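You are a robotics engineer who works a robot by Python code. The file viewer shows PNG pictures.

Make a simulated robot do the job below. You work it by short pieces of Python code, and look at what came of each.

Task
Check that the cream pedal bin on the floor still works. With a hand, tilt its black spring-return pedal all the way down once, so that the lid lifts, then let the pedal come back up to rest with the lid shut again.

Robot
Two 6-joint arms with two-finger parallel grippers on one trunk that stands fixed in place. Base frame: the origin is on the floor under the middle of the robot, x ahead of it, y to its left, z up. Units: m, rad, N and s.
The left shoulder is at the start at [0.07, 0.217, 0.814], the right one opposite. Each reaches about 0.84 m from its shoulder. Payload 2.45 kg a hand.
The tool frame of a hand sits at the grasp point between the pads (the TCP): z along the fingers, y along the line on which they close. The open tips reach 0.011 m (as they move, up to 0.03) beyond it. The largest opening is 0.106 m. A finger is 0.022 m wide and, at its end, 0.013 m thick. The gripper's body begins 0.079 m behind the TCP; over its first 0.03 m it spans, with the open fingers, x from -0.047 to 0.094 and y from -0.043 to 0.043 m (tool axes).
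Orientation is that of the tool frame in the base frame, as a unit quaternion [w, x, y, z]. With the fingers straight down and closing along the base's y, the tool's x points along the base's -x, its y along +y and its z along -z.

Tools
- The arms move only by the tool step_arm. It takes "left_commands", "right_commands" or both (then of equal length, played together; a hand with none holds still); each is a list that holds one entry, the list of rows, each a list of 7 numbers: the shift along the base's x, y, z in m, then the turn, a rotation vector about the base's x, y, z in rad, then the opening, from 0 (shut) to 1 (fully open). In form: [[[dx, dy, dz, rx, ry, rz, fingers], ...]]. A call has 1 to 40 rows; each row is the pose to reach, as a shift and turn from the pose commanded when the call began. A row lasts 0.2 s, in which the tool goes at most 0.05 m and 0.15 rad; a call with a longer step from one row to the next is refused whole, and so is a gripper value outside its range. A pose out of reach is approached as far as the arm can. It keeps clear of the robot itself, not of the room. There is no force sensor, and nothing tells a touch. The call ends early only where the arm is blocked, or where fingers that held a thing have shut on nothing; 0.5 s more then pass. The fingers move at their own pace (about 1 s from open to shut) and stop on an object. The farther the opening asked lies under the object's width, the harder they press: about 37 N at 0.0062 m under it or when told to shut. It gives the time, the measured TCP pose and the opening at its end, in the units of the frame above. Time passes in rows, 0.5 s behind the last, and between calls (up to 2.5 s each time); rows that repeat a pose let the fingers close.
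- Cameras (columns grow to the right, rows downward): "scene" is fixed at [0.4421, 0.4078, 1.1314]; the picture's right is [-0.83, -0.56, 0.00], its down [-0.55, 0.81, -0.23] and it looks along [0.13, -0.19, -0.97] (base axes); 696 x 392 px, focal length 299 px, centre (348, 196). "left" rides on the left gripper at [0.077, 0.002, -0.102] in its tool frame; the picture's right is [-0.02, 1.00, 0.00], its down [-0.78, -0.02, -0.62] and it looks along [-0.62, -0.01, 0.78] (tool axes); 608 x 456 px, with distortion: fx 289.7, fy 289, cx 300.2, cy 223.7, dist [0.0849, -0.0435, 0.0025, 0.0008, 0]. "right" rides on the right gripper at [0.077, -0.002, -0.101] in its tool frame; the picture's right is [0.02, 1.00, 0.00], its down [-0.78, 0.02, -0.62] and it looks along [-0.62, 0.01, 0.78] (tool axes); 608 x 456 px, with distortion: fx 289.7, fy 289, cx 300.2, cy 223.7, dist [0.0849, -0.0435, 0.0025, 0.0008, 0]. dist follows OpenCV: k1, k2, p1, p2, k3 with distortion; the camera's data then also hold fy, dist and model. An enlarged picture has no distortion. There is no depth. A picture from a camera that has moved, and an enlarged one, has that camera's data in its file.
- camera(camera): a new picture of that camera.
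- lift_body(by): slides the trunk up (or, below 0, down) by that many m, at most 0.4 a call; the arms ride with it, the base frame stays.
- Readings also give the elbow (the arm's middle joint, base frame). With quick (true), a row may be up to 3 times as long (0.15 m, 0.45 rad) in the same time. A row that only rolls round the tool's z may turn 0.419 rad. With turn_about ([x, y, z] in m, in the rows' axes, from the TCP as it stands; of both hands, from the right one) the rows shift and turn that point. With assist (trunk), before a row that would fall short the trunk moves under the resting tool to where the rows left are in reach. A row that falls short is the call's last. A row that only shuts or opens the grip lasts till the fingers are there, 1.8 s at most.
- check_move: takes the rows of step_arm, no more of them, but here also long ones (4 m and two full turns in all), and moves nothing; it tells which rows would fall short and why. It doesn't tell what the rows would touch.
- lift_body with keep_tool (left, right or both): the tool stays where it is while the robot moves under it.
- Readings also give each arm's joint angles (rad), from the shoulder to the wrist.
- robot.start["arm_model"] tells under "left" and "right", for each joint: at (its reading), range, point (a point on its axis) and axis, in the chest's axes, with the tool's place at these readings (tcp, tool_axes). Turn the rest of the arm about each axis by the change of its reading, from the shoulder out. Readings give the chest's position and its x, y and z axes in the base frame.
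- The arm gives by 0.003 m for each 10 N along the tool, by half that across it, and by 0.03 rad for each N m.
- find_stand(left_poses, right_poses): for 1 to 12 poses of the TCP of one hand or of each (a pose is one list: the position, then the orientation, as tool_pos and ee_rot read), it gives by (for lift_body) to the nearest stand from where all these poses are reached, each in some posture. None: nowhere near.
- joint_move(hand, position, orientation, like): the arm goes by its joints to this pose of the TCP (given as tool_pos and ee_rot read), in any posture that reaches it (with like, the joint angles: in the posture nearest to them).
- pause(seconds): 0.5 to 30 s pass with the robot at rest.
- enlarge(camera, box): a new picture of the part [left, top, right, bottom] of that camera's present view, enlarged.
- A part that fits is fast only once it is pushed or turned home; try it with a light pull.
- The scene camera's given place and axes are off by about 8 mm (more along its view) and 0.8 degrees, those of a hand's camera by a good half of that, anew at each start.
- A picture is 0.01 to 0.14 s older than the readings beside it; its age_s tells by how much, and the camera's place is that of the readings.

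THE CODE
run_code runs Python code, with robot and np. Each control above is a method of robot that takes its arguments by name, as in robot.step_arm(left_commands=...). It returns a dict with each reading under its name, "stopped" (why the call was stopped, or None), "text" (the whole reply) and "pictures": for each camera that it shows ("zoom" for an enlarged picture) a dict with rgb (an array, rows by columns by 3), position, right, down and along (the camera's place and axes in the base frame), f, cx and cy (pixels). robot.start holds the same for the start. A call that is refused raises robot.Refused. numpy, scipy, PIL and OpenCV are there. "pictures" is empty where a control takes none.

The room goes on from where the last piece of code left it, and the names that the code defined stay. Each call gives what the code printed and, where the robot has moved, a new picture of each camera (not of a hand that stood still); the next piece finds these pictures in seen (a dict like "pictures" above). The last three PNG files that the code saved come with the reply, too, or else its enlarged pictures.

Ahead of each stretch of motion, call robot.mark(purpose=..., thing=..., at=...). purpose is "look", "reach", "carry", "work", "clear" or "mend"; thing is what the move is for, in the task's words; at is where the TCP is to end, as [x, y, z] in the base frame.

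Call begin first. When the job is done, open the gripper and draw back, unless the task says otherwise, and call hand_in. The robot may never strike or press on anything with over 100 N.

Request:
begin()

```text
The code runs in /workdir/runs/start0.
t: 0.0
left_tool_pos: [0.277, 0.3771, 0.3194]
left_ee_rot: [0.0, 0.0, 1.0, -0.002]
left_finger_gap: 0.1059
left_joint angles: [-0.661, 1.052, 0.0, 2.019, 0.836, -1.175, 0.421]
left_elbow: [0.0033, 0.4765, 0.6803]
right_tool_pos: [0.6391, -0.2151, 0.413]
right_ee_rot: [-0.001, 0.0, 1.0, -0.001]
right_finger_gap: 0.1061
right_joint angles: [0.862, 0.0, 0.0, 0.766, 0.0, -1.627, 0.0]
right_elbow: [0.3126, -0.2189, 0.6456]
trunk travel left (down, up): [-0.287, 0.653]
chest position: [0.0005, -0.0003, 0.8137]
chest axes: [[1.0, 0.0, -0.0025], [0.0, 1.0, -0.001], [0.0025, 0.001, 1.0]]
at 0 s; pictures: scene, right, left
```

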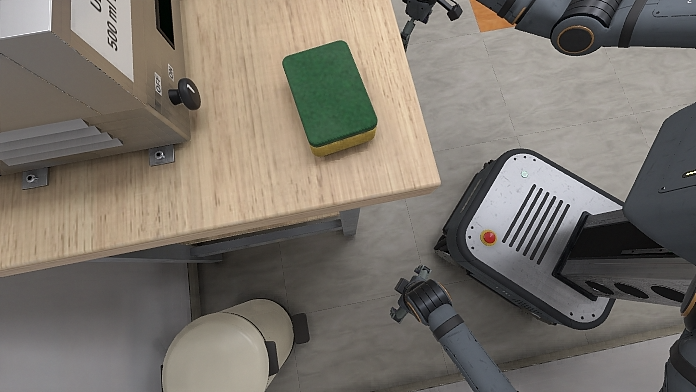

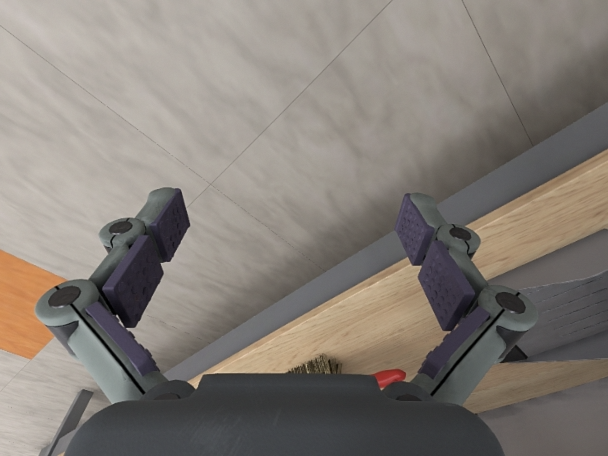

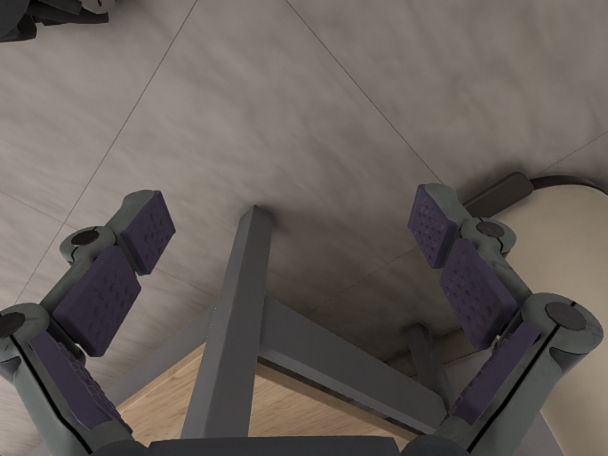

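```python
print(robot.start.keys())
for k,v in robot.start['pictures'].items():
    print(k,{a:b for a,b in v.items() if a!='rgb'})
print(robot.start['arm_model'])
from PIL import Image
z1=robot.enlarge(camera='scene',box=[150,270,330,392])
Image.fromarray(z1['pictures']['zoom']['rgb']).save('a.png')
z2=robot.enlarge(camera='scene',box=[255,295,335,375])
Image.fromarray(z2['pictures']['zoom']['rgb']).save('b.png')
z3=robot.enlarge(camera='left',box=[440,140,608,266])
Image.fromarray(z3['pictures']['zoom']['rgb']).save('c.png')
for z in (z1,z2,z3): print({a:b for a,b in z['pictures']['zoom'].items() if a!='rgb'}, z['pictures']['zoom']['rgb'].shape)
```

```text
dict_keys(['stopped', 'text', 't', 'left_tool_pos', 'left_ee_rot', 'left_finger_gap', 'left_joint angles', 'left_elbow', 'right_tool_pos', 'right_ee_rot', 'right_finger_gap', 'right_joint angles', 'right_elbow', 'trunk travel left (down, up)', 'chest position', 'chest axes', 'pictures', 'arm_model'])
scene {'position': array([0.4421, 0.4078, 1.1314]), 'right': array([-0.8285, -0.5601,  0.    ]), 'down': array([-0.5453,  0.8066, -0.2283]), 'along': array([ 0.1278, -0.1891, -0.9736]), 'f': 299.1, 'cx': 348.0, 'cy': 196.0, 'age_s': 0.051}
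right {'position': array([ 0.5625, -0.2178,  0.5137]), 'right': array([-2.210e-02,  9.998e-01,  6.000e-04]), 'down': array([0.7838, 0.017 , 0.6207]), 'along': array([ 0.6206,  0.0142, -0.784 ]), 'f': 289.7, 'cx': 300.2, 'cy': 223.7, 'fy': 289.0, 'dist': array([ 0.0849, -0.0435,  0.0025,  0.0008,  0.    ]), 'model': 'radial', 'age_s': 0.023}
left {'position': array([0.2003, 0.3797, 0.4206]), 'right': array([ 0.0218,  0.9998, -0.0014]), 'down': array([ 0.7851, -0.0162,  0.6191]), 'along': array([ 0.619 , -0.0146, -0.7853]), 'f': 289.7, 'cx': 300.2, 'cy': 223.7, 'fy': 289.0, 'dist': array([ 0.0849, -0.0435,  0.0025,  0.0008,  0.    ]), 'model': 'radial', 'age_s': 0.018}
{'left': {'at': [-0.66235, 1.05191, 0.0, 2.01917, 0.83566, -1.17443, 0.41993], 'range': [[-1.15192, 2.96706], [-0.40143, 2.56563], [0.0, 0.0], [0.03491, 2.51327], [-2.86234, 2.86234], [-2.00713, 0.95993], [-3.00197, 3.00197]], 'point': [[0.0679, 0.1469, 0.0008], [0.0679, 0.2159, 0.0008], [0.0408, 0.2934, -0.0341], [0.0008, 0.4744, -0.1337], [0.0899, 0.4588, -0.1915], [0.2749, 0.3763, -0.2754], [0.2751, 0.3764, -0.3304]], 'axis': [[0.0, -1.0, -0.001], [0.7901, 0.0006, -0.613], [0.0, 0.0, 0.0], [-0.5323, -0.4953, -0.6866], [-0.8438, 0.3761, 0.3828], [-0.4079, -0.913, -0.002], [-0.0039, -0.0004, 1.0]], 'slides': [False, False, False, False, False, False, False], 'tcp': [0.2757, 0.3764, -0.4924], 'tool_axes': [[-1.0, 0.0002, -0.0039], [0.0002, 1.0, 0.0004], [0.0039, 0.0004, -1.0]]}, 'right': {'at': [0.86202, 0.0, 0.0, 0.7662, 0.0, -1.62665, 0.0], 'range': [[-1.15192, 2.96706], [-0.40143, 2.56563], [0.0, 0.0], [0.03491, 2.51327], [-2.86234, 2.86234], [-2.00713, 0.95993], [-3.00197, 3.00197]], 'point': [[0.0679, -0.1485, 0.0005], [0.0679, -0.2175, 0.0004], [0.1359, -0.2174, -0.0575], [0.3135, -0.2173, -0.1702], [0.4183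, -0.2173, -0.1936], [0.6371, -0.2173, -0.1805], [0.6374, -0.2172, -0.2355]], 'axis': [[0.0, -1.0, -0.001], [-0.649, 0.0007, -0.7608], [0.0, 0.0, 0.0], [0.0, -1.0, -0.001], [0.9982, -0.0001, 0.0599], [0.0, -1.0, -0.0009], [0.0041, 0.0009, -1.0]], 'slides': [False, False, False, False, False, False, False], 'tcp': [0.638, -0.2171, -0.3975], 'tool_axes': [[-1.0, 0.0, -0.0041], [0.0, 1.0, 0.0009], [0.0041, 0.0009, -1.0]]}}
{'position': array([0.4421, 0.4078, 1.1314]), 'right': array([-0.8285, -0.5601,  0.    ]), 'down': array([-0.5453,  0.8066, -0.2283]), 'along': array([ 0.1278, -0.1891, -0.9736]), 'f': 961.0, 'cx': 695.0, 'cy': -237.8, 'age_s': 0.051} (392, 696, 3)
{'position': array([0.4421, 0.4078, 1.1314]), 'right': array([-0.8285, -0.5601,  0.    ]), 'down': array([-0.5453,  0.8066, -0.2283]), 'along': array([ 0.1278, -0.1891, -0.9736]), 'f': 1465.5, 'cx': 607.7, 'cy': -485.1, 'age_s': 0.051} (392, 696, 3)
{'position': array([0.2003, 0.3797, 0.4206]), 'right': array([ 0.0218,  0.9998, -0.0014]), 'down': array([ 0.7851, -0.0162,  0.6191]), 'along': array([ 0.619 , -0.0146, -0.7853]), 'f': 1063.6, 'cx': -489.6, 'cy': 302.2, 'age_s': 0.018} (454, 608, 3)
at 0 s; pictures: a.png, b.png, c.png
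```

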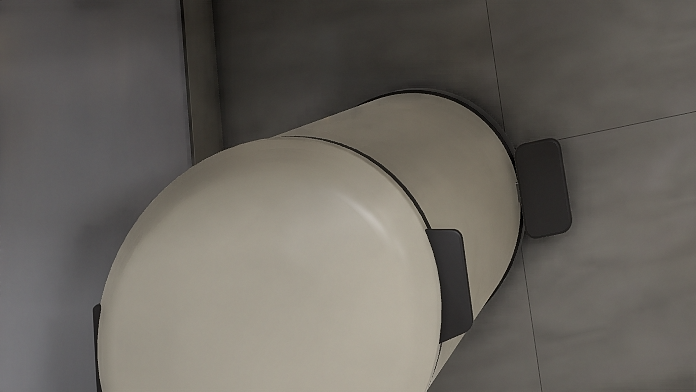

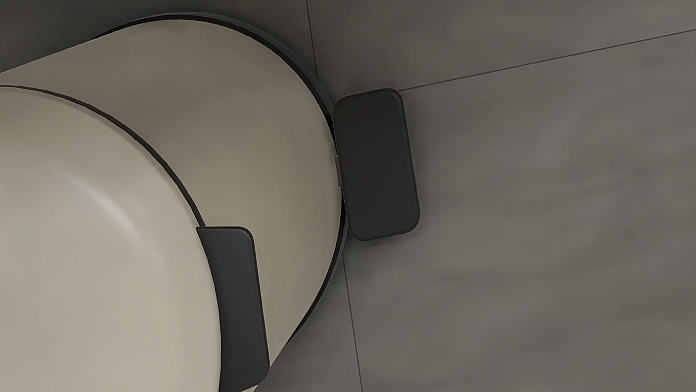

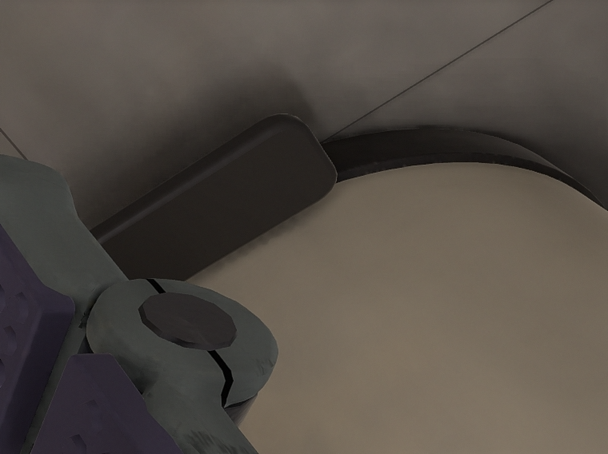

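```python
import cv2
def ray(c,u,v):
    if 'dist' in c:
        K=np.array([[c['f'],0,c['cx']],[0,c['fy'],c['cy']],[0,0,1]])
        x,y=cv2.undistortPoints(np.array([[[u,v]]],float),K,np.array(c['dist']))[0,0]
    else:
        x,y=(u-c['cx'])/c['f'],(v-c['cy'])/c['f']
    d=c['along']+x*c['right']+y*c['down']
    return np.array(c['position']),d/np.linalg.norm(d)
def onz(c,u,v,z):
    o,d=ray(c,u,v); return o+d*(z-o[2])/d[2]
def tri(*obs):
    A=np.zeros((3,3));b=np.zeros(3);R=[ray(*o) for o in obs]
    for o,d in R:
        M=np.eye(3)-np.outer(d,d);A+=M;b+=M@o
    p=np.linalg.solve(A,b)
    return p,[float(np.linalg.norm(np.cross(p-o,d))) for o,d in R]
def proj(c,p):
    q=np.array(p)-c['position']; x,y,z=q@c['right'],q@c['down'],q@c['along']
    if 'dist' in c:
        K=np.array([[c['f'],0,c['cx']],[0,c['fy'],c['cy']],[0,0,1]])
        return cv2.projectPoints(np.array([[x,y,z]],float),np.zeros(3),np.zeros(3),K,np.array(c['dist']))[0][0,0]
    return np.array([c['cx']+c['f']*x/z,c['cy']+c['f']*y/z])
np.set_printoptions(precision=4,suppress=True)
A=z1['pictures']['zoom'];B=z2['pictures']['zoom'];C=z3['pictures']['zoom']
print('front +y',tri((B,416,229),(C,288,114)))
print('back +y',tri((B,355,238),(C,337,183)))
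for z in (0,0.02,0.03,0.04,0.05):
    print(z,[onz(B,u,v,z) for u,v in [(331,98),(401,86),(422,231),(351,243)]])
    print('   L',[onz(C,u,v,z) for u,v in [(291,107),(345,188),(92,230),(187,279)]])
# floor lines
print('floor line scene',[onz(B,u,v,0) for u,v in [(402,91),(696,30),(307,0),(315,80),(344,260),(361,391)]])
print('floor line left',[onz(C,u,v,0) for u,v in [(325,138),(551,0),(0,128),(24,157)]])
for z in (0.25,0.3,0.35,0.4,0.45):
    print(z,'tab',[onz(A,u,v,z) for u,v in [(427,229),(462,230),(473,331),(440,343)]])
def circ(P):
    P=np.array(P)[:,:2];M=np.c_[2*P,np.ones(len(P))];s=np.linalg.lstsq(M,(P**2).sum(1),rcond=None)[0]
    return s[:2],np.sqrt(s[2]+s[0]**2+s[1]**2)
print('base',circ([onz(B,u,v,0.02) for u,v in [(110,30),(145,16),(185,12),(230,18),(275,41),(310,77),(345,252),(328,295),(300,332)]]))
for z in (0.25,0.3,0.35,0.4,0.45):
    print('lid',z,circ([onz(A,u,v,z) for u,v in [(290,136),(330,141),(370,159),(400,184),(425,222),(440,350),(431,385),(99,330),(110,265),(140,212),(190,167)]]))
```

```text
front +y (array([0.4124, 0.6873, 0.0376]), [5.0958163523766606e-05, 5.0958163523729404e-05])
back +y (array([0.4426, 0.715 , 0.0436]), [0.0016253034811755456, 0.0016253034811757664])
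0 [array([0.5136, 0.6603, 0.    ]), array([0.4763, 0.6253, 0.    ]), array([0.407 , 0.6956, 0.    ]), array([0.4442, 0.7302, 0.    ])]
   L [array([0.4297, 0.7172, 0.    ]), array([0.4724, 0.7603, 0.    ]), array([0.4937, 0.6505, 0.    ]), array([0.5242, 0.7067, 0.    ])]
0.02 [array([0.5123, 0.6559, 0.02  ]), array([0.4757, 0.6214, 0.02  ]), array([0.4076, 0.6905, 0.02  ]), array([0.4441, 0.7245, 0.02  ])]
   L [array([0.4188, 0.7012, 0.02  ]), array([0.4595, 0.7422, 0.02  ]), array([0.4797, 0.6376, 0.02  ]), array([0.5088, 0.6912, 0.02  ])]
0.03 [array([0.5117, 0.6536, 0.03  ]), array([0.4754, 0.6195, 0.03  ]), array([0.4079, 0.6879, 0.03  ]), array([0.4441, 0.7216, 0.03  ])]
   L [array([0.4134, 0.6931, 0.03  ]), array([0.453 , 0.7331, 0.03  ]), array([0.4728, 0.6312, 0.03  ]), array([0.5011, 0.6834, 0.03  ])]
0.04 [array([0.5111, 0.6514, 0.04  ]), array([0.4751, 0.6176, 0.04  ]), array([0.4082, 0.6854, 0.04  ]), array([0.4441, 0.7188, 0.04  ])]
   L [array([0.4079, 0.6851, 0.04  ]), array([0.4465, 0.7241, 0.04  ]), array([0.4658, 0.6248, 0.04  ]), array([0.4934, 0.6756, 0.04  ])]
0.05 [array([0.5104, 0.6492, 0.05  ]), array([0.4748, 0.6156, 0.05  ]), array([0.4085, 0.6829, 0.05  ]), array([0.4441, 0.7159, 0.05  ])]
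   L [array([0.4025, 0.6771, 0.05  ]), array([0.4401, 0.715 , 0.05  ]), array([0.4588, 0.6183, 0.05  ]), array([0.4857, 0.6678, 0.05  ])]
floor line scene [array([0.4737, 0.6276, 0.    ]), array([0.3199, 0.4729, 0.    ]), array([0.5686, 0.6157, 0.    ]), array([0.5306, 0.657 , 0.    ]), array([0.4417, 0.7419, 0.    ]), array([0.3823, 0.8026, 0.    ])]
floor line left [array([0.4457, 0.7391, 0.    ]), array([ 0.3826,  0.8028, -0.    ]), array([0.4375, 0.5922, 0.    ]), array([0.4527, 0.607 , 0.    ])]
0.25 tab [array([0.5185, 0.6995, 0.25  ]), array([0.4935, 0.6835, 0.25  ]), array([0.4393, 0.7399, 0.25  ]), array([0.4564, 0.7622, 0.25  ])]
0.3 tab [array([0.5141, 0.6829, 0.3   ]), array([0.4906, 0.6679, 0.3   ]), array([0.4394, 0.721 , 0.3   ]), array([0.4556, 0.7421, 0.3   ])]
0.35 tab [array([0.5098, 0.6664, 0.35  ]), array([0.4876, 0.6522, 0.35  ]), array([0.4396, 0.7022, 0.35  ]), array([0.4548, 0.722 , 0.35  ])]
0.4 tab [array([0.5055, 0.6498, 0.4   ]), array([0.4847, 0.6366, 0.4   ]), array([0.4397, 0.6833, 0.4   ]), array([0.454 , 0.7019, 0.4   ])]
0.45 tab [array([0.5011, 0.6333, 0.45  ]), array([0.4818, 0.621 , 0.45  ]), array([0.4399, 0.6645, 0.45  ]), array([0.4532, 0.6818, 0.45  ])]
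base (array([0.5644, 0.7739]), np.float64(0.12657652968718347))
lid 0.25 (array([0.5835, 0.8264]), np.float64(0.1436902158973991))
lid 0.3 (array([0.5755, 0.8027]), np.float64(0.1355389669810538))
lid 0.35 (array([0.5674, 0.7789]), np.float64(0.1273877180647029))
lid 0.4 (array([0.5594, 0.7552]), np.float64(0.1192364691483518))
lid 0.45 (array([0.5514, 0.7314]), np.float64(0.11108522023200294))
at 0 s; pictures: none, as the robot has not moved
```

```python
from scipy.spatial.transform import Rotation as Rot
from scipy.optimize import least_squares
S=robot.start['pictures']
print('leg foot',onz(S['left'],257,207,0),onz(S['scene'],349,236,0))
for z in (0.7,0.75,0.8,0.85): print('table',z,[onz(S['scene'],u,v,z) for u,v in [(441,185),(0,275),(392,0)]])
print('right floor under hand px',proj(S['right'],[0.639,-0.215,0]), 'rail',[onz(S['right'],u,v,0.15) for u,v in [(165,372),(395,232),(607,102)]])
print('base corner',onz(S['scene'],436,250,0.05),onz(S['scene'],465,245,0.3),onz(S['left'],110,20,0.05))
m=np.array([0.712,0.702,0]);m/=np.linalg.norm(m)
up=np.array([0,0,1.])
def Rtool(th,m=m):
    z=np.sin(th)*m-np.cos(th)*up; x=-np.cos(th)*m-np.sin(th)*up
    return np.c_[x,np.cross(z,x),z]
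def quat(R): q=Rot.from_matrix(R).as_quat(); return [q[3],q[0],q[1],q[2]]
def Rq(q): return Rot.from_quat([q[1],q[2],q[3],q[0]]).as_matrix()
am=robot.start['arm_model']['left']
def fk(q):
    R=np.eye(3);t=np.zeros(3);pts=[]
    for i in range(7):
        a=np.array(am['axis'][i]);p=np.array(am['point'][i]);pts.append(R@p+t)
        if not a.any(): continue
        Ri=Rot.from_rotvec(a/np.linalg.norm(a)*(q[i]-am['at'][i])).as_matrix()
        t=R@(p-Ri@p)+t;R=R@Ri
    return R@np.array(am['tcp'])+t,R@np.array(am['tool_axes']).T,pts
def ik(p,R,h,q0=None):
    idx=[0,1,3,4,5,6];q0=np.array(am['at'] if q0 is None else q0)
    def f(x):
        q=np.zeros(7);q[idx]=x;P,RR,_=fk(q)
        return np.r_[P+[0,0,h]-p,0.3*Rot.from_matrix(RR@R.T).as_rotvec()]
    rg=np.array(am['range'])[idx]
    s=least_squares(f,q0[idx],bounds=(rg[:,0],rg[:,1]));q=np.zeros(7);q[idx]=s.x
    return q,np.linalg.norm(s.fun),fk(q)[2][3]+[0,0,h]
cen=np.array([0.564,0.773,0])
for th in (20,25,30):
    R=Rtool(np.radians(th))
    pp=cen-m*0.165+up*0.035
    print(th,robot.find_stand(left_poses=[list(pp)+quat(R),list(pp+up*0.08-0.03*m)+quat(R)])['text'])
    for dz in (-0.2,-0.23,-0.26,-0.28):
        print('  ',dz,ik(pp,R,0.8137+dz))
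```

```text
leg foot [0.4926 0.2964 0.    ] [0.5008 0.3142 0.    ]
table 0.7 [array([0.393 , 0.2322, 0.7   ]), array([0.8375, 0.6897, 0.7   ]), array([ 0.6323, -0.0111,  0.7   ])]
table 0.75 [array([0.3987, 0.2525, 0.75  ]), array([0.7917, 0.657 , 0.75  ]), array([0.6102, 0.0375, 0.75  ])]
table 0.8 [array([0.4044, 0.2729, 0.8   ]), array([0.7459, 0.6244, 0.8   ]), array([0.5882, 0.086 , 0.8   ])]
table 0.85 [array([0.4101, 0.2932, 0.85  ]), array([0.7   , 0.5917, 0.85  ]), array([0.5662, 0.1346, 0.85  ])]
right floor under hand px [300.8022  54.402 ] rail [array([ 1.3415, -0.5464,  0.15  ]), array([ 0.8641, -0.057 ,  0.15  ]), array([0.66 , 0.142, 0.15 ])]
base corner [0.2136 0.1859 0.05  ] [0.2072 0.1808 0.3   ] [0.2217 0.1839 0.05  ]
20 by: None
   -0.2 (array([ 0.5827,  0.6656,  0.    ,  0.1908,  0.6709, -0.6436, -0.0341]), np.float64(0.0079885385016901), array([0.2219, 0.3998, 0.436 ]))
   -0.23 (array([ 0.3953,  0.718 ,  0.    ,  0.5271,  0.6756, -0.8076,  0.1354]), np.float64(2.4515956856834085e-12), array([0.1821, 0.4118, 0.3896]))
   -0.26 (array([ 0.2649,  0.783 ,  0.    ,  0.7614,  0.7086, -0.9135,  0.2537]), np.float64(8.238300386856194e-11), array([0.1522, 0.426 , 0.3591]))
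   -0.28 (array([ 0.2076,  0.8276,  0.    ,  0.8694,  0.7367, -0.965 ,  0.3091]), np.float64(5.012021477914014e-13), array([0.1389, 0.4352, 0.344 ]))
25 by: None
   -0.2 (array([ 0.488 ,  0.6596,  0.    ,  0.2974,  0.6783, -0.5784,  0.0254]), np.float64(9.717856901536559e-14), array([0.2048, 0.3984, 0.4212]))
   -0.23 (array([ 0.2605,  0.728 ,  0.    ,  0.6849,  0.6604, -0.7399,  0.2507]), np.float64(2.136266982278536e-10), array([0.1543, 0.4141, 0.3779]))
   -0.26 (array([ 0.1574,  0.7957,  0.    ,  0.8737,  0.6859, -0.8279,  0.3535]), np.float64(4.343345350042691e-14), array([0.1303, 0.4286, 0.3538]))
   -0.28 (array([ 0.105 ,  0.8438,  0.    ,  0.9705,  0.7119, -0.8736,  0.4072]), np.float64(2.811919431066612e-09), array([0.1186, 0.4384, 0.3412]))
30 by: None
   -0.2 (array([ 0.3141,  0.6639,  0.    ,  0.5205,  0.6268, -0.5362,  0.1976]), np.float64(8.056634665542106e-14), array([0.1691, 0.3994, 0.4012]))
   -0.23 (array([ 0.1664,  0.7302,  0.    ,  0.7834,  0.6089, -0.6554,  0.3588]), np.float64(3.192102736624872e-13), array([0.1344, 0.4146, 0.3711]))
   -0.26 (array([ 0.0723,  0.8011,  0.    ,  0.9547,  0.6294, -0.7372,  0.4574]), np.float64(1.0649371227237697e-09), array([0.1129, 0.4298, 0.3504]))
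   -0.28 (array([ 0.021 ,  0.8524,  0.    ,  1.0465,  0.6536, -0.7804,  0.5117]), np.float64(4.350418168197415e-11), array([0.1021, 0.4401, 0.3396]))
at 0 s; pictures: scene
```

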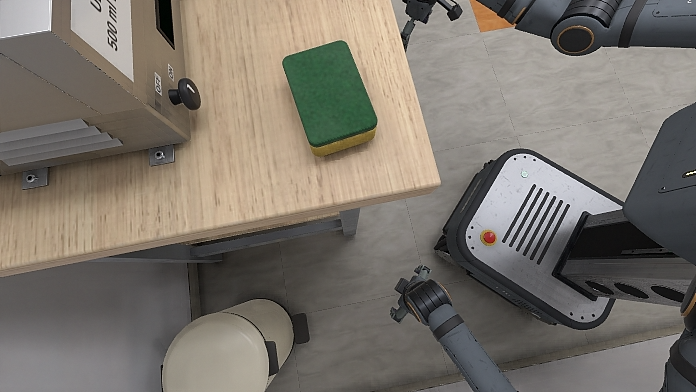

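```python
p0=np.array(robot.start['left_tool_pos']);R0=Rq(robot.start['left_ee_rot'])
for th in (20,25,30,35,45):
    R=Rtool(np.radians(th))
    for z in (0.03,0.05,0.08,0.12,0.2,0.35):
        pp=cen-m*0.17+up*z
        r=robot.find_stand(left_poses=[[float(a) for a in list(pp)+quat(R)]])
        print(th,z,r['text'])
R=Rtool(np.radians(28))
rv=Rot.from_matrix(R@R0.T).as_rotvec()
for z in (0.35,0.1,0.035):
    pp=cen-m*0.18+up*z
    print(robot.check_move(left_commands=[[[float(a) for a in list(pp-p0)+list(rv)+[0]]]])['text'])
```

```text
20 0.03 by: None
20 0.05 by: None
20 0.08 by: None
20 0.12 by: -0.2
20 0.2 by: -0.2
20 0.35 by: -0.1
25 0.03 by: None
25 0.05 by: None
25 0.08 by: -0.2
25 0.12 by: -0.2
25 0.2 by: -0.2
25 0.35 by: -0.1
30 0.03 by: None
30 0.05 by: None
30 0.08 by: -0.2
30 0.12 by: -0.2
30 0.2 by: -0.2
30 0.35 by: 0.0
35 0.03 by: None
35 0.05 by: None
35 0.08 by: -0.2
35 0.12 by: -0.2
35 0.2 by: -0.2
35 0.35 by: 0.0
45 0.03 by: None
45 0.05 by: -0.2
45 0.08 by: -0.2
45 0.12 by: -0.2
45 0.2 by: -0.2
45 0.35 by: 0.0
every row is in reach
left hand would fall short: row 1 (row 1: the arm is stretched; short by 0.085 m and 0.209 rad; the last pose is in reach with the trunk moved by -0.2 m; with assist the robot looks for a place from which the rows are in reach)
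left hand would fall short: row 1 (row 1: the arm is stretched; short by 0.138 m and 0.297 rad; the last pose is in reach with the trunk moved by -0.25 m; with assist the robot looks for a place from which the rows are in reach)
at 0 s; pictures: scene
```

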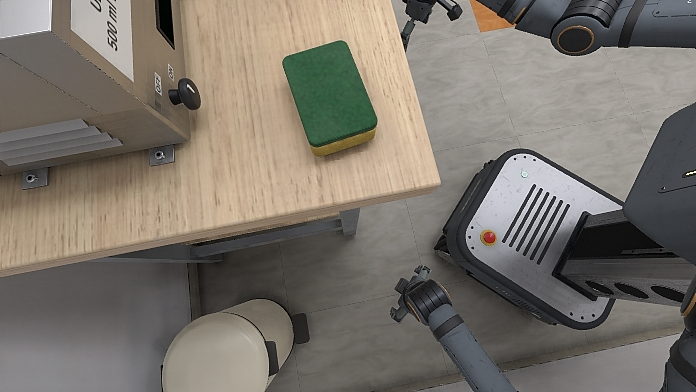

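```python
TH=np.radians(28);RT=Rtool(TH)
cmd_p=p0.copy();cmd_R=R0.copy()
def rows_to(p,R,n,g0,g1):
    rv=Rot.from_matrix(R@cmd_R.T).as_rotvec();out=[]
    for i in range(1,n+1):
        t=i/n;s=t*t*(3-2*t)
        out.append([float(a) for a in list((p-cmd_p)*s)+list(rv*s)+[g0+(g1-g0)*min(1,t*1.4)]])
    return out
def go(p,R,n,g0=0,g1=0):
    global cmd_p,cmd_R
    r=robot.step_arm(left_commands=[rows_to(p,R,n,g0,g1)])
    cmd_p=np.array(p);cmd_R=R.copy()
    print(r['text']);print('stopped',r['stopped'],'err',np.array(r['left_tool_pos'])-cmd_p,Rot.from_matrix(Rq(r['left_ee_rot'])@cmd_R.T).as_rotvec())
    return r
p1=cen-m*0.21+up*0.385
chk=robot.check_move(left_commands=[rows_to(p1,RT,11,1,0)])['text'];print(chk)
if 'every row' in chk:
    robot.mark(purpose='reach',thing='black pedal of the cream pedal bin',at=[float(a) for a in p1])
    r1=go(p1,RT,11,1,0)
```

```text
left hand would fall short: row 4, 5, 6, 7, 8, 9, 10, 11 (row 4: the arm can't take that pose from this posture; short by 0.013 m and 0.035 rad; another posture of the arm reaches the last pose; with assist the robot looks for a place from which the rows are in reach)
at 0 s; pictures: scene
```

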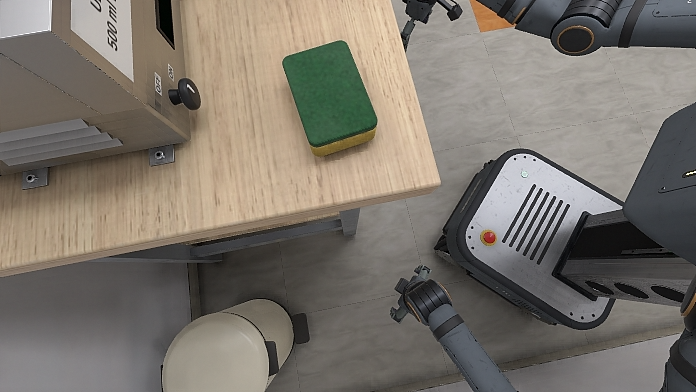

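```python
for zz in (0.385,0.36,0.34,0.32):
    p1=cen-m*0.21+up*zz
    rows=rows_to(p1,RT,11,1,0)
    print(zz,robot.check_move(left_commands=[rows])['text'])
    q=None
    for r in rows:
        q,e,el=ik(cmd_p+r[:3],Rot.from_rotvec(r[3:6]).as_matrix()@cmd_R,0.8137,q)
        print('   ',q,round(e,4),el)
```

```text
0.385 left hand would fall short: row 4, 5, 6, 7, 8, 9, 10, 11 (row 4: the arm can't take that pose from this posture; short by 0.013 m and 0.035 rad; another posture of the arm reaches the last pose; with assist the robot looks for a place from which the rows are in reach)
    [-0.6567  1.067   0.      2.0001  0.8529 -1.1559  0.4274] 0.0 [0.004  0.4766 0.6827]
    [-0.6849  1.1623  0.      1.9826  0.894  -1.0682  0.5069] 0.0 [0.0163 0.4891 0.7044]
    [-0.74    1.3131  0.      1.9521  0.9493 -0.9269  0.6356] 0.0 [0.0388 0.5037 0.7387]
    [-0.8679  1.5708  0.      1.9039  1.0116 -0.6942  0.8636] 0.0013 [0.087  0.5135 0.7922]
    [-0.8382  1.5708  0.      1.8323  1.0144 -0.6674  0.921 ] 0.0057 [0.0877 0.5135 0.7928]
    [-0.8089  1.5709  0.      1.758   1.0141 -0.6383  0.9831] 0.0069 [0.0883 0.5135 0.7934]
    [-0.7819  1.5709  0.      1.6876  1.0086 -0.6101  1.0482] 0.0048 [0.0889 0.5135 0.794 ]
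    [-0.7586  1.5707  0.      1.6267  0.9979 -0.586   1.1127] 0.0003 [0.0894 0.5135 0.7944]
    [-0.553   1.371   0.      1.5593  0.9293 -0.7254  0.9896] 0.0 [0.0622 0.5076 0.7489]
    [-0.4654  1.3015  0.      1.5096  0.8902 -0.7663  0.9636] 0.0 [0.059  0.5028 0.7307]
    [-0.4349  1.2791  0.      1.4907  0.8756 -0.7785  0.9564] 0.0 [0.0589 0.501  0.7246]
0.36 every row is in reach
    [-0.6548  1.0621  0.      1.9984  0.8503 -1.158   0.4241] 0.0 [0.0034 0.4759 0.6816]
    [-0.6758  1.1402  0.      1.9763  0.8836 -1.0793  0.4928] 0.0 [0.0136 0.4864 0.6992]
    [-0.7088  1.2481  0.      1.9392  0.9241 -0.9661  0.594 ] 0.0 [0.0291 0.4982 0.7238]
    [-0.7484  1.3624  0.      1.8869  0.9587 -0.8396  0.7158] 0.0 [0.0478 0.5071 0.7495]
    [-0.7697  1.4391  0.      1.8206  0.9742 -0.7396  0.8287] 0.0 [0.062  0.5109 0.7661]
    [-0.7181  1.4104  0.      1.743   0.9594 -0.7238  0.8707] 0.0 [0.059  0.5097 0.7595]
    [-0.6179  1.3273  0.      1.6586  0.9227 -0.7534  0.8686] 0.0 [0.0506 0.5047 0.7391]
    [-0.5121  1.2462  0.      1.574   0.877  -0.7836  0.8612] 0.0 [0.0474 0.498  0.7175]
    [-0.4196  1.1823  0.      1.4984  0.8325 -0.804   0.8553] 0.0 [0.0493 0.4914 0.6997]
    [-0.3545  1.1409  0.      1.4438  0.7993 -0.8143  0.8518] 0.0 [0.0529 0.4865 0.6881]
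    [-0.3301  1.1261  0.      1.4229  0.7865 -0.8173  0.8506] 0.0 [0.0547 0.4846 0.684 ]
0.34 every row is in reach
    [-0.6534  1.0582  0.      1.997   0.8483 -1.1597  0.4216] 0.0 [0.003  0.4753 0.6807]
    [-0.6689  1.1234  0.      1.9712  0.8757 -1.0874  0.482 ] 0.0 [0.0115 0.4843 0.6952]
    [-0.6887  1.2049  0.      1.9287  0.9059 -0.9901  0.5661] 0.0 [0.0233 0.4938 0.7136]
    [-0.6996  1.2717  0.      1.87    0.9258 -0.8954  0.655 ] 0.0 [0.0343 0.5003 0.7285]
    [-0.6804  1.2913  0.      1.7965  0.9254 -0.8337  0.7237] 0.0 [0.0394 0.502  0.7323]
    [-0.6203  1.2576  0.      1.7114  0.903  -0.8133  0.7597] 0.0 [0.0389 0.4991 0.7229]
    [-0.5331  1.1968  0.      1.6193  0.8648 -0.8149  0.7744] 0.0 [0.0384 0.493  0.706 ]
    [-0.4386  1.1338  0.      1.5273  0.8194 -0.8203  0.7803] 0.0 [0.0415 0.4856 0.6881]
    [-0.3534  1.0814  0.      1.445   0.776  -0.8223  0.7829] 0.0 [0.0476 0.4786 0.6732]
    [-0.2922  1.0466  0.      1.3853  0.744  -0.8209  0.784 ] 0.0 [0.0537 0.4736 0.6636]
    [-0.269   1.0341  0.      1.3624  0.7317 -0.8197  0.7843] 0.0 [0.0564 0.4717 0.6601]
0.32 every row is in reach
    [-0.6519  1.0543  0.      1.9957  0.8463 -1.1613  0.4191] 0.0 [0.0026 0.4747 0.6798]
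    [-0.6624  1.1072  0.      1.9661  0.8679 -1.0949  0.4716] 0.0 [0.0097 0.4822 0.6915]
    [-0.6712  1.1666  0.      1.9181  0.889  -1.0098  0.5413] 0.0 [0.0185 0.4896 0.7046]
    [-0.6647  1.2037  0.      1.8526  0.8979 -0.9322  0.6096] 0.0 [0.0255 0.4937 0.7123]
    [-0.6288  1.1996  0.      1.7716  0.8877 -0.8815  0.6602] 0.0 [0.0286 0.4933 0.7099]
    [-0.5618  1.1594  0.      1.6784  0.8592 -0.8568  0.69  ] 0.0 [0.0298 0.4887 0.6982]
    [-0.4749  1.1026  0.      1.5778  0.8182 -0.8447  0.7062] 0.0 [0.0332 0.4816 0.6817]
    [-0.3825  1.0458  0.      1.4772  0.7721 -0.8346  0.7155] 0.0 [0.0401 0.4735 0.6653]
    [-0.2989  0.9988  0.      1.3869  0.7293 -0.8231  0.7209] 0.0 [0.0492 0.4662 0.652 ]
    [-0.2384  0.9675  0.      1.3211  0.6981 -0.8124  0.7238] 0.0 [0.0572 0.4611 0.6437]
    [-0.2153  0.9561  0.      1.2958  0.6863 -0.8077  0.7246] 0.0 [0.0606 0.4591 0.6407]
at 0 s; pictures: scene
```

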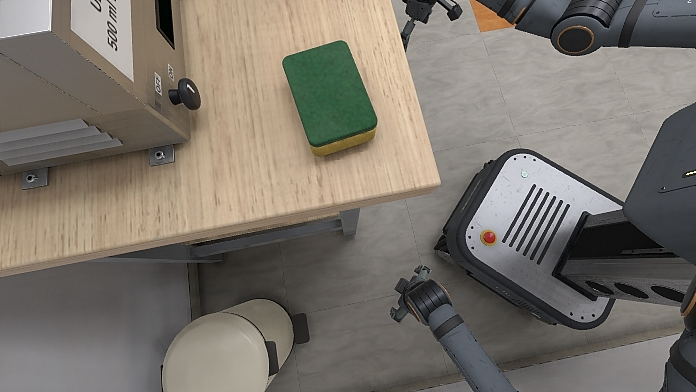

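```python
p1=cen-m*0.20+up*0.345
chk=robot.check_move(left_commands=[rows_to(p1,RT,11,1,0)])['text'];print(chk)
if 'every row' in chk:
    robot.mark(purpose='reach',thing='black pedal of the cream pedal bin',at=[float(a) for a in p1])
    r1=go(p1,RT,11,1,0)
```

```text
every row is in reach
t: 3.4
left_tool_pos: [0.4221, 0.6325, 0.346]
left_ee_rot: [0.224, -0.368, 0.897, 0.094]
left_finger_gap: 0.0
left_joint angles: [-0.255, 1.051, 0.0, 1.358, 0.749, -0.827, 0.775]
left_elbow: [0.0604, 0.4746, 0.664]
right_tool_pos: [0.6391, -0.2153, 0.4131]
right_ee_rot: [-0.001, 0.0, 1.0, -0.001]
right_finger_gap: 0.1061
right_joint angles: [0.862, 0.0, 0.0, 0.766, 0.0, -1.628, 0.0]
right_elbow: [0.3126, -0.2189, 0.6456]
left joints allow a turn about the tool's z of: [3.665, -2.094]
trunk travel left (down, up): [-0.287, 0.653]
chest position: [0.0007, 0.0, 0.8137]
chest axes: [[1.0, 0.0, -0.0028], [0.0, 1.0, -0.0014], [0.0028, 0.0014, 1.0]]
stopped None err [ 0.0005 -0.0001  0.001 ] [0.0043 0.001  0.0012]
at 3 s; pictures: scene, left
```

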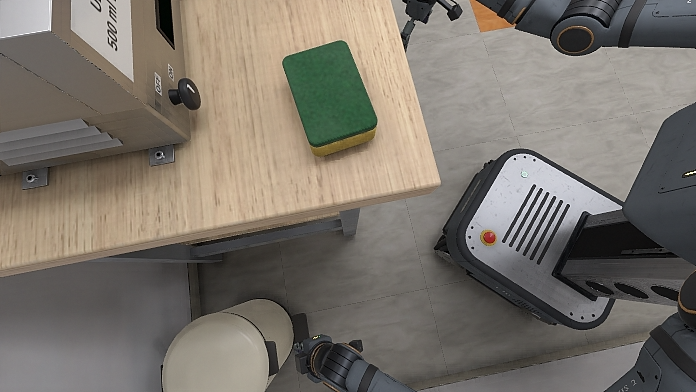

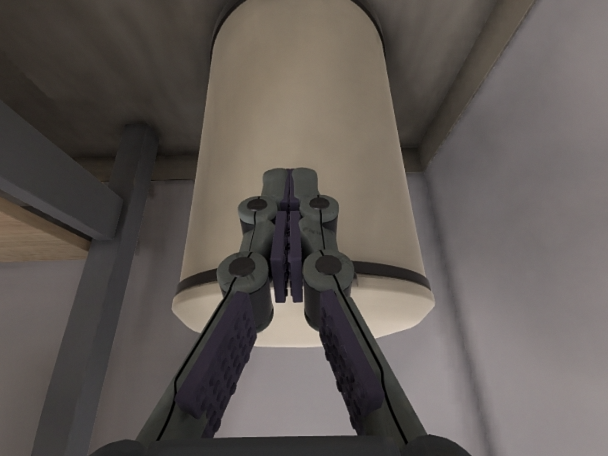

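```python
L1=seen['left']
robot.mark(purpose='reach',thing='black pedal of the cream pedal bin',at=[float(a) for a in cmd_p-up*0.255])
r2=robot.lift_body(by=-0.255)
print(r2['text'],r2['stopped'])
```

```text
t: 7.1
left_tool_pos: [0.4212, 0.6322, 0.0929]
left_ee_rot: [0.225, -0.368, 0.897, 0.094]
left_finger_gap: 0.0
left_joint angles: [-0.257, 1.052, 0.0, 1.361, 0.749, -0.827, 0.777]
left_elbow: [0.0644, 0.4741, 0.4094]
right_tool_pos: [0.6393, -0.2158, 0.1586]
right_ee_rot: [-0.001, 0.0, 1.0, -0.001]
right_finger_gap: 0.1061
right_joint angles: [0.862, 0.0, 0.0, 0.766, 0.0, -1.628, 0.0]
right_elbow: [0.312, -0.214, 0.3861]
trunk travel left (down, up): [-0.032, 0.908]
chest position: [0.0024, 0.0018, 0.5584]
chest axes: [[1.0, 0.0, -0.0029], [0.0, 1.0, -0.0014], [0.0029, 0.0014, 1.0]] None
at 7 s; pictures: scene, right, left
```

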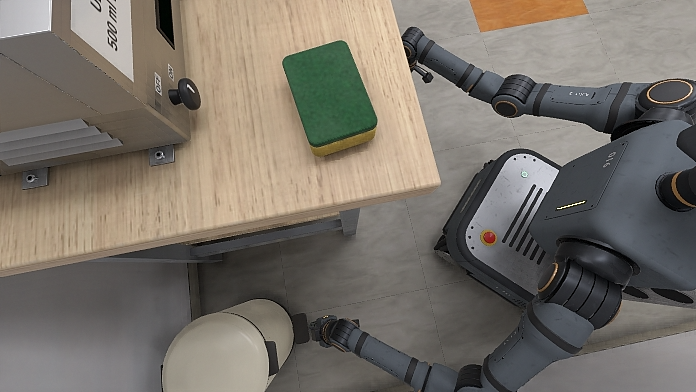

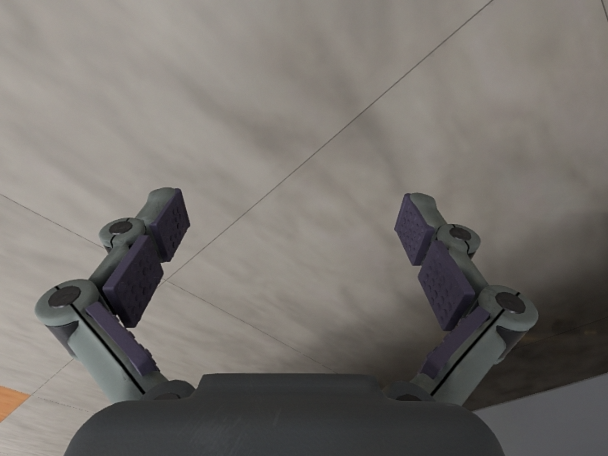

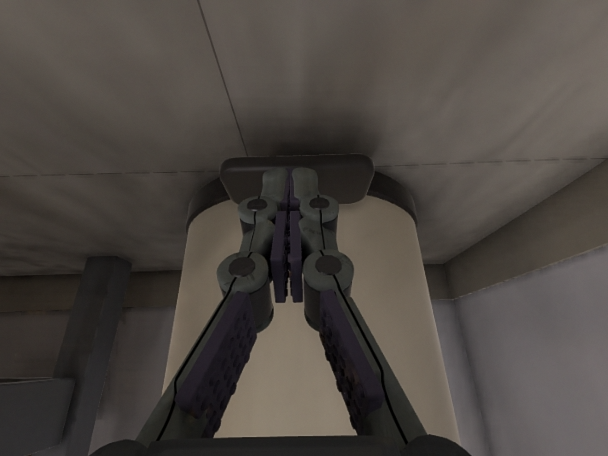

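```python
L2=seen['left']
cmd_p=cmd_p-up*0.255
def bright(a,g=0.6): return (255*(a/255.)**g).astype(np.uint8)
D=robot.enlarge(camera='left',box=[200,110,400,260])['pictures']['zoom']
Image.fromarray(bright(D['rgb'])).save('a.png')
E=robot.enlarge(camera='scene',box=[255,295,335,375])['pictures']['zoom']
Image.fromarray(bright(E['rgb'])).save('b.png')
print({a:b for a,b in D.items() if a!='rgb'})
lat=np.cross(up,m)
def loc(p): d=np.array(p)-cen; return np.array([-d@m,d@lat,d[2]])
for z in (0.03,0.035,0.04,0.045):
    print(z,[loc(onz(L2,u,v,z)) for u,v in [(217,161),(376,155),(364,203),(233,207)]])
    print('  scene',[loc(onz(B,u,v,z)) for u,v in [(401,86),(422,231),(351,243),(331,98)]])
    print('  L0',[loc(onz(C,u,v,z)) for u,v in [(291,107),(345,188),(92,230),(187,279)]])
print(loc(r2['left_tool_pos']),loc(L2['position']))
o,d=ray(L2,290,168);Rm=Rq(r2['left_ee_rot']);o=Rm.T@(o-r2['left_tool_pos']);d=Rm.T@d
for x in (0.006,0.009,0.011): print(o+d*(x-o[0])/d[0])
```

```text
{'position': array([0.3379, 0.551 , 0.1441]), 'right': array([-0.6876,  0.726 ,  0.0134]), 'down': array([0.2967, 0.264 , 0.9178]), 'along': array([ 0.6627,  0.6351, -0.397 ]), 'f': 882.1, 'cx': 304.8, 'cy': 343.8, 'age_s': 0.04}
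0.03 [array([ 0.1593, -0.0553,  0.03  ]), array([0.1617, 0.0476, 0.03  ]), array([0.095 , 0.0522, 0.03  ]), array([ 0.0927, -0.0605,  0.03  ])]
  scene [array([ 0.1708, -0.0471,  0.03  ]), array([0.1709, 0.049 , 0.03  ]), array([0.1214, 0.0476, 0.03  ]), array([ 0.121 , -0.0483,  0.03  ])]
  L0 [array([0.1633, 0.0489, 0.03  ]), array([0.107 , 0.0495, 0.03  ]), array([ 0.1645, -0.0369,  0.03  ]), array([ 0.1077, -0.0196,  0.03  ])]
0.035 [array([ 0.1662, -0.0528,  0.035 ]), array([0.1685, 0.0455, 0.035 ]), array([0.1047, 0.0499, 0.035 ]), array([ 0.1025, -0.0578,  0.035 ])]
  scene [array([ 0.1716, -0.0477,  0.035 ]), array([0.1716, 0.048 , 0.035 ]), array([0.1224, 0.0466, 0.035 ]), array([ 0.1221, -0.0488,  0.035 ])]
  L0 [array([0.1681, 0.0479, 0.035 ]), array([0.1125, 0.0486, 0.035 ]), array([ 0.1693, -0.0368,  0.035 ]), array([ 0.1132, -0.0197,  0.035 ])]
0.04 [array([ 0.1731, -0.0504,  0.04  ]), array([0.1753, 0.0435, 0.04  ]), array([0.1144, 0.0477, 0.04  ]), array([ 0.1123, -0.0551,  0.04  ])]
  scene [array([ 0.1724, -0.0483,  0.04  ]), array([0.1724, 0.047 , 0.04  ]), array([0.1234, 0.0456, 0.04  ]), array([ 0.1231, -0.0494,  0.04  ])]
  L0 [array([0.1729, 0.047 , 0.04  ]), array([0.118 , 0.0476, 0.04  ]), array([ 0.174 , -0.0366,  0.04  ]), array([ 0.1187, -0.0197,  0.04  ])]
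0.045 [array([ 0.18  , -0.0479,  0.045 ]), array([0.1821, 0.0414, 0.045 ]), array([0.1241, 0.0454, 0.045 ]), array([ 0.1221, -0.0525,  0.045 ])]
  scene [array([ 0.1732, -0.0489,  0.045 ]), array([0.1732, 0.046 , 0.045 ]), array([0.1244, 0.0446, 0.045 ]), array([ 0.1241, -0.05  ,  0.045 ])]
  L0 [array([0.1776, 0.0461, 0.045 ]), array([0.1235, 0.0467, 0.045 ]), array([ 0.1788, -0.0364,  0.045 ]), array([ 0.1241, -0.0198,  0.045 ])]
[ 0.2005 -0.      0.0929] [0.3169 0.0007 0.1441]
[ 0.006  -0.0063  0.039 ]
[ 0.009  -0.006   0.0332]
[ 0.011  -0.0058  0.0294]
at 7 s; pictures: a.png, b.png
```

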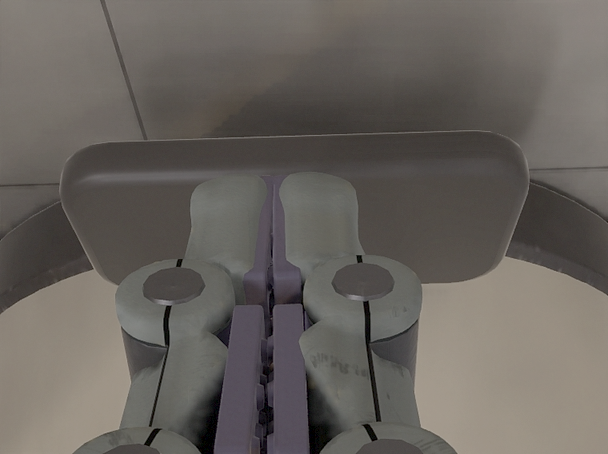

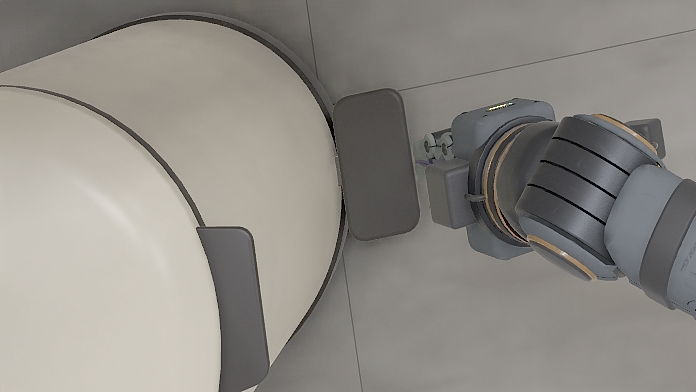

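```python
def W(r,l,z): return cen-m*r+lat*l+up*z
cmd_p=np.array(r2['left_tool_pos'])
pa=W(0.161,-0.002,0.081);pb=W(0.161,-0.002,0.058)
chk=robot.check_move(left_commands=[[[float(a) for a in list(p-cmd_p)+[0,0,0,0]] for p in (pa,pb,W(0.16,-0.002,0.035))]])['text'];print(chk)
if 'every row' in chk:
    robot.mark(purpose='reach',thing='black pedal of the cream pedal bin',at=[float(a) for a in pa])
    r3=go(pa,RT,4)
    L3=robot.camera(camera='left')['pictures']['left']
    D3=robot.enlarge(camera='left',box=[180,80,420,260])['pictures']['zoom']
    robot.mark(purpose='work',thing='black pedal of the cream pedal bin',at=[float(a) for a in pb])
    r4=go(pb,RT,6)
    D4=robot.enlarge(camera='left',box=[180,80,420,260])['pictures']['zoom']
    E4=robot.enlarge(camera='scene',box=[110,260,345,392])['pictures']['zoom']
    for n,p in zip('abc',(D3,D4,E4)): Image.fromarray(bright(p['rgb'])).save(n+'.png')
```

```text
every row is in reach
t: 8.4
left_tool_pos: [0.4518, 0.6583, 0.078]
left_ee_rot: [0.222, -0.368, 0.898, 0.092]
left_finger_gap: 0.0
left_joint angles: [0.016, 0.901, 0.0, 1.1, 0.707, -0.859, 0.517]
left_elbow: [0.1046, 0.4493, 0.3754]
right_tool_pos: [0.639, -0.2158, 0.1586]
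right_ee_rot: [-0.001, 0.0, 1.0, -0.001]
right_finger_gap: 0.1061
right_joint angles: [0.866, 0.0, 0.0, 0.761, -0.002, -1.625, 0.0]
right_elbow: [0.3181, -0.2163, 0.3882]
left joints allow a turn about the tool's z of: [3.491, -2.443]
trunk travel left (down, up): [-0.032, 0.908]
chest position: [0.0025, 0.0018, 0.5584]
chest axes: [[1.0, 0.0, -0.0031], [0.0, 1.0, -0.0014], [0.0031, 0.0014, 1.0]]
stopped None err [ 0.001  -0.0002 -0.003 ] [-0.001   0.0036 -0.    ]
t: 10.0
left_tool_pos: [0.4517, 0.6576, 0.063]
left_ee_rot: [0.226, -0.366, 0.898, 0.094]
left_finger_gap: 0.0
left_joint angles: [0.058, 0.852, 0.0, 1.026, 0.672, -0.822, 0.475]
left_elbow: [0.1096, 0.4398, 0.3647]
right_tool_pos: [0.6389, -0.2161, 0.1584]
right_ee_rot: [-0.001, 0.0, 1.0, 0.0]
right_finger_gap: 0.1061
right_joint angles: [0.866, 0.0, 0.0, 0.756, -0.002, -1.621, 0.0]
right_elbow: [0.3181, -0.2163, 0.3882]
left joints allow a turn about the tool's z of: [3.491, -2.443]
trunk travel left (down, up): [-0.032, 0.908]
chest position: [0.0007, 0.0003, 0.559]
chest axes: [[1.0, 0.0, -0.0018], [0.0, 1.0, 0.0004], [0.0018, -0.0004, 1.0]]
stopped None err [ 0.0009 -0.0009  0.005 ] [ 0.0065 -0.0018 -0.0034]
at 10 s; pictures: scene, left, a.png, b.png, c.png
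```

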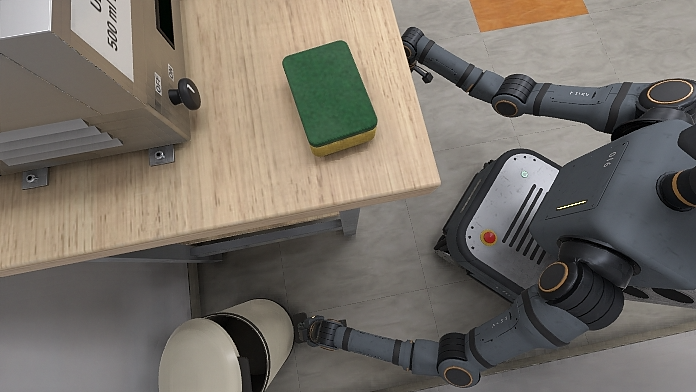

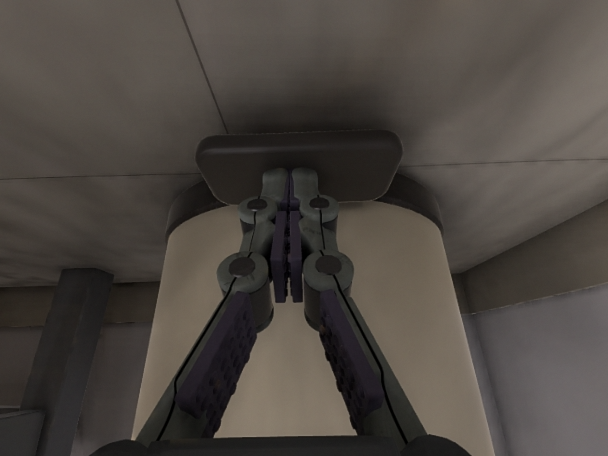

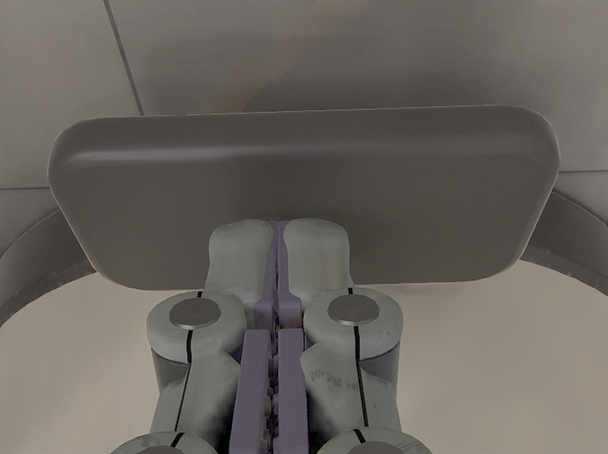

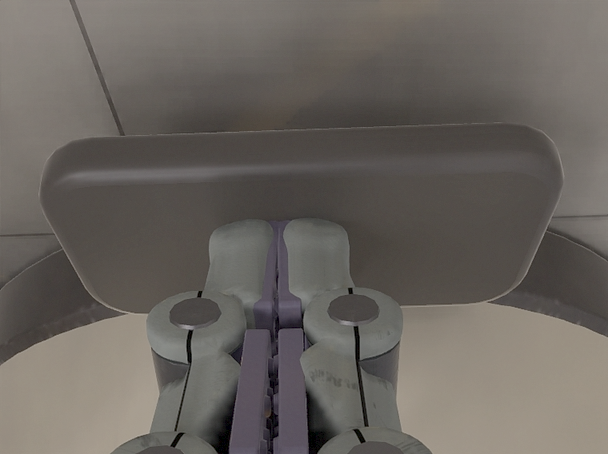

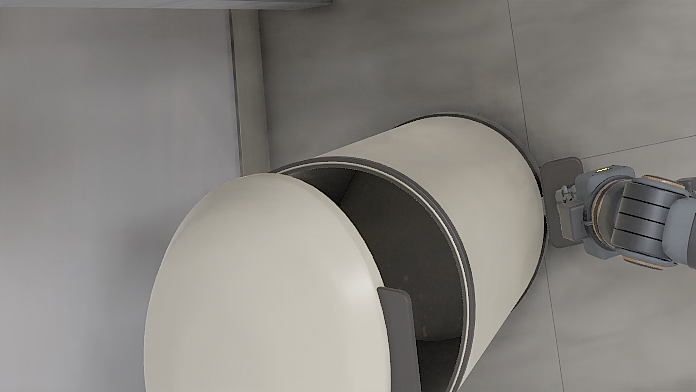

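```python
t0=loc(onz(A,462,230,0.36));print('tab',t0,'hinge',loc(onz(A,96,310,0.36)))
def lid_angle(c,u,v):
    h=np.array([-0.13,0.355]);d=t0[[0,2]]-h;best=[]
    for a in np.radians(np.arange(0,110,0.5)):
        q=h+np.array([[np.cos(a),-np.sin(a)],[np.sin(a),np.cos(a)]])@d
        best.append((np.linalg.norm(proj(c,W(q[0],t0[1],q[1]))-[u,v]),np.degrees(a)))
    return min(best)
print(lid_angle(E4,409,291))
def pair(c,a,b,w):
    o,d1=ray(c,*a);_,d2=ray(c,*b)
    s=np.linalg.lstsq(np.c_[-d1,d2],lat*w,rcond=None)[0]
    return loc(o+(s[0]*d1+s[1]*d2)/2)
for w in (0.093,0.095,0.097):
    print(w,pair(D,(60,187),(529,172),w),pair(D3,(48,174),(560,157),w),pair(D4,(40,192),(565,177),w))
print('back edge',loc(onz(D3,300,287,0.045)),loc(onz(D,300,286,0.045)))
for c,v in ((D,286),(D3,287),(D4,311)):
    o,d=ray(c,300,v);t=(loc(o)[0]-0.124)/(d@m);print(loc(o+t*d))
for c,uv in ((D,(146,139)),(D3,(141,115)),(D4,(123,135)),(D,(1,186)),(D3,(1,189)),(D4,(1,236))): print('floor',loc(onz(c,*uv,0)))
```

```text
tab [ 0.1418 -0.0342  0.36  ] hinge [-0.1268 -0.0296  0.36  ]
(np.float64(1.593911355766243), np.float64(25.0))
0.093 [ 0.1694 -0.0032  0.0448] [ 0.1695 -0.0035  0.0454] [ 0.1699 -0.002   0.0357]
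0.095 [ 0.1662 -0.0033  0.0427] [ 0.1671 -0.0035  0.0435] [ 0.1676 -0.0021  0.0339]
0.097 [ 0.1631 -0.0033  0.0405] [ 0.1648 -0.0035  0.0417] [ 0.1653 -0.0021  0.0322]
back edge [ 0.1242 -0.0051  0.045 ] [ 0.1236 -0.0031  0.045 ]
[ 0.124  -0.003   0.0452]
[ 0.124  -0.0051  0.0449]
[ 0.124  -0.0036  0.0372]
floor [ 0.1235 -0.0436  0.    ]
floor [ 0.1336 -0.0445  0.    ]
floor [ 0.1425 -0.0435  0.    ]
floor [ 0.103  -0.0894  0.    ]
floor [ 0.105  -0.0915  0.    ]
floor [ 0.1021 -0.0883  0.    ]
at 10 s; pictures: none, as the robot has not moved
```

```python
pc=W(0.161,-0.002,0.045)
robot.mark(purpose='work',thing='black pedal of the cream pedal bin',at=[float(a) for a in pc])
r5=go(pc,RT,4)
D5=robot.enlarge(camera='left',box=[180,80,420,260])['pictures']['zoom']
E5=robot.enlarge(camera='scene',box=[40,220,345,392])['pictures']['zoom']
for n,p in zip('ab',(D5,E5)): Image.fromarray(bright(p['rgb'])).save(n+'.png')
```

```text
t: 11.4
left_tool_pos: [0.4519, 0.6587, 0.0477]
left_ee_rot: [0.226, -0.366, 0.898, 0.093]
left_finger_gap: 0.0
left_joint angles: [0.096, 0.815, 0.0, 0.956, 0.654, -0.787, 0.433]
left_elbow: [0.1189, 0.4329, 0.3592]
right_tool_pos: [0.6389, -0.2159, 0.1585]
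right_ee_rot: [-0.001, 0.0, 1.0, -0.001]
right_finger_gap: 0.1061
right_joint angles: [0.866, 0.0, 0.0, 0.759, -0.002, -1.623, 0.0]
right_elbow: [0.3181, -0.2163, 0.3882]
left joints allow a turn about the tool's z of: [3.316, -2.443]
trunk travel left (down, up): [-0.032, 0.908]
chest position: [0.001, 0.0007, 0.559]
chest axes: [[1.0, -0.0001, -0.0023], [0.0001, 1.0, -0.0003], [0.0023, 0.0003, 1.0]]
stopped None err [0.0011 0.0002 0.0027] [ 0.0047 -0.0025 -0.0039]
at 11 s; pictures: scene, left, a.png, b.png
```

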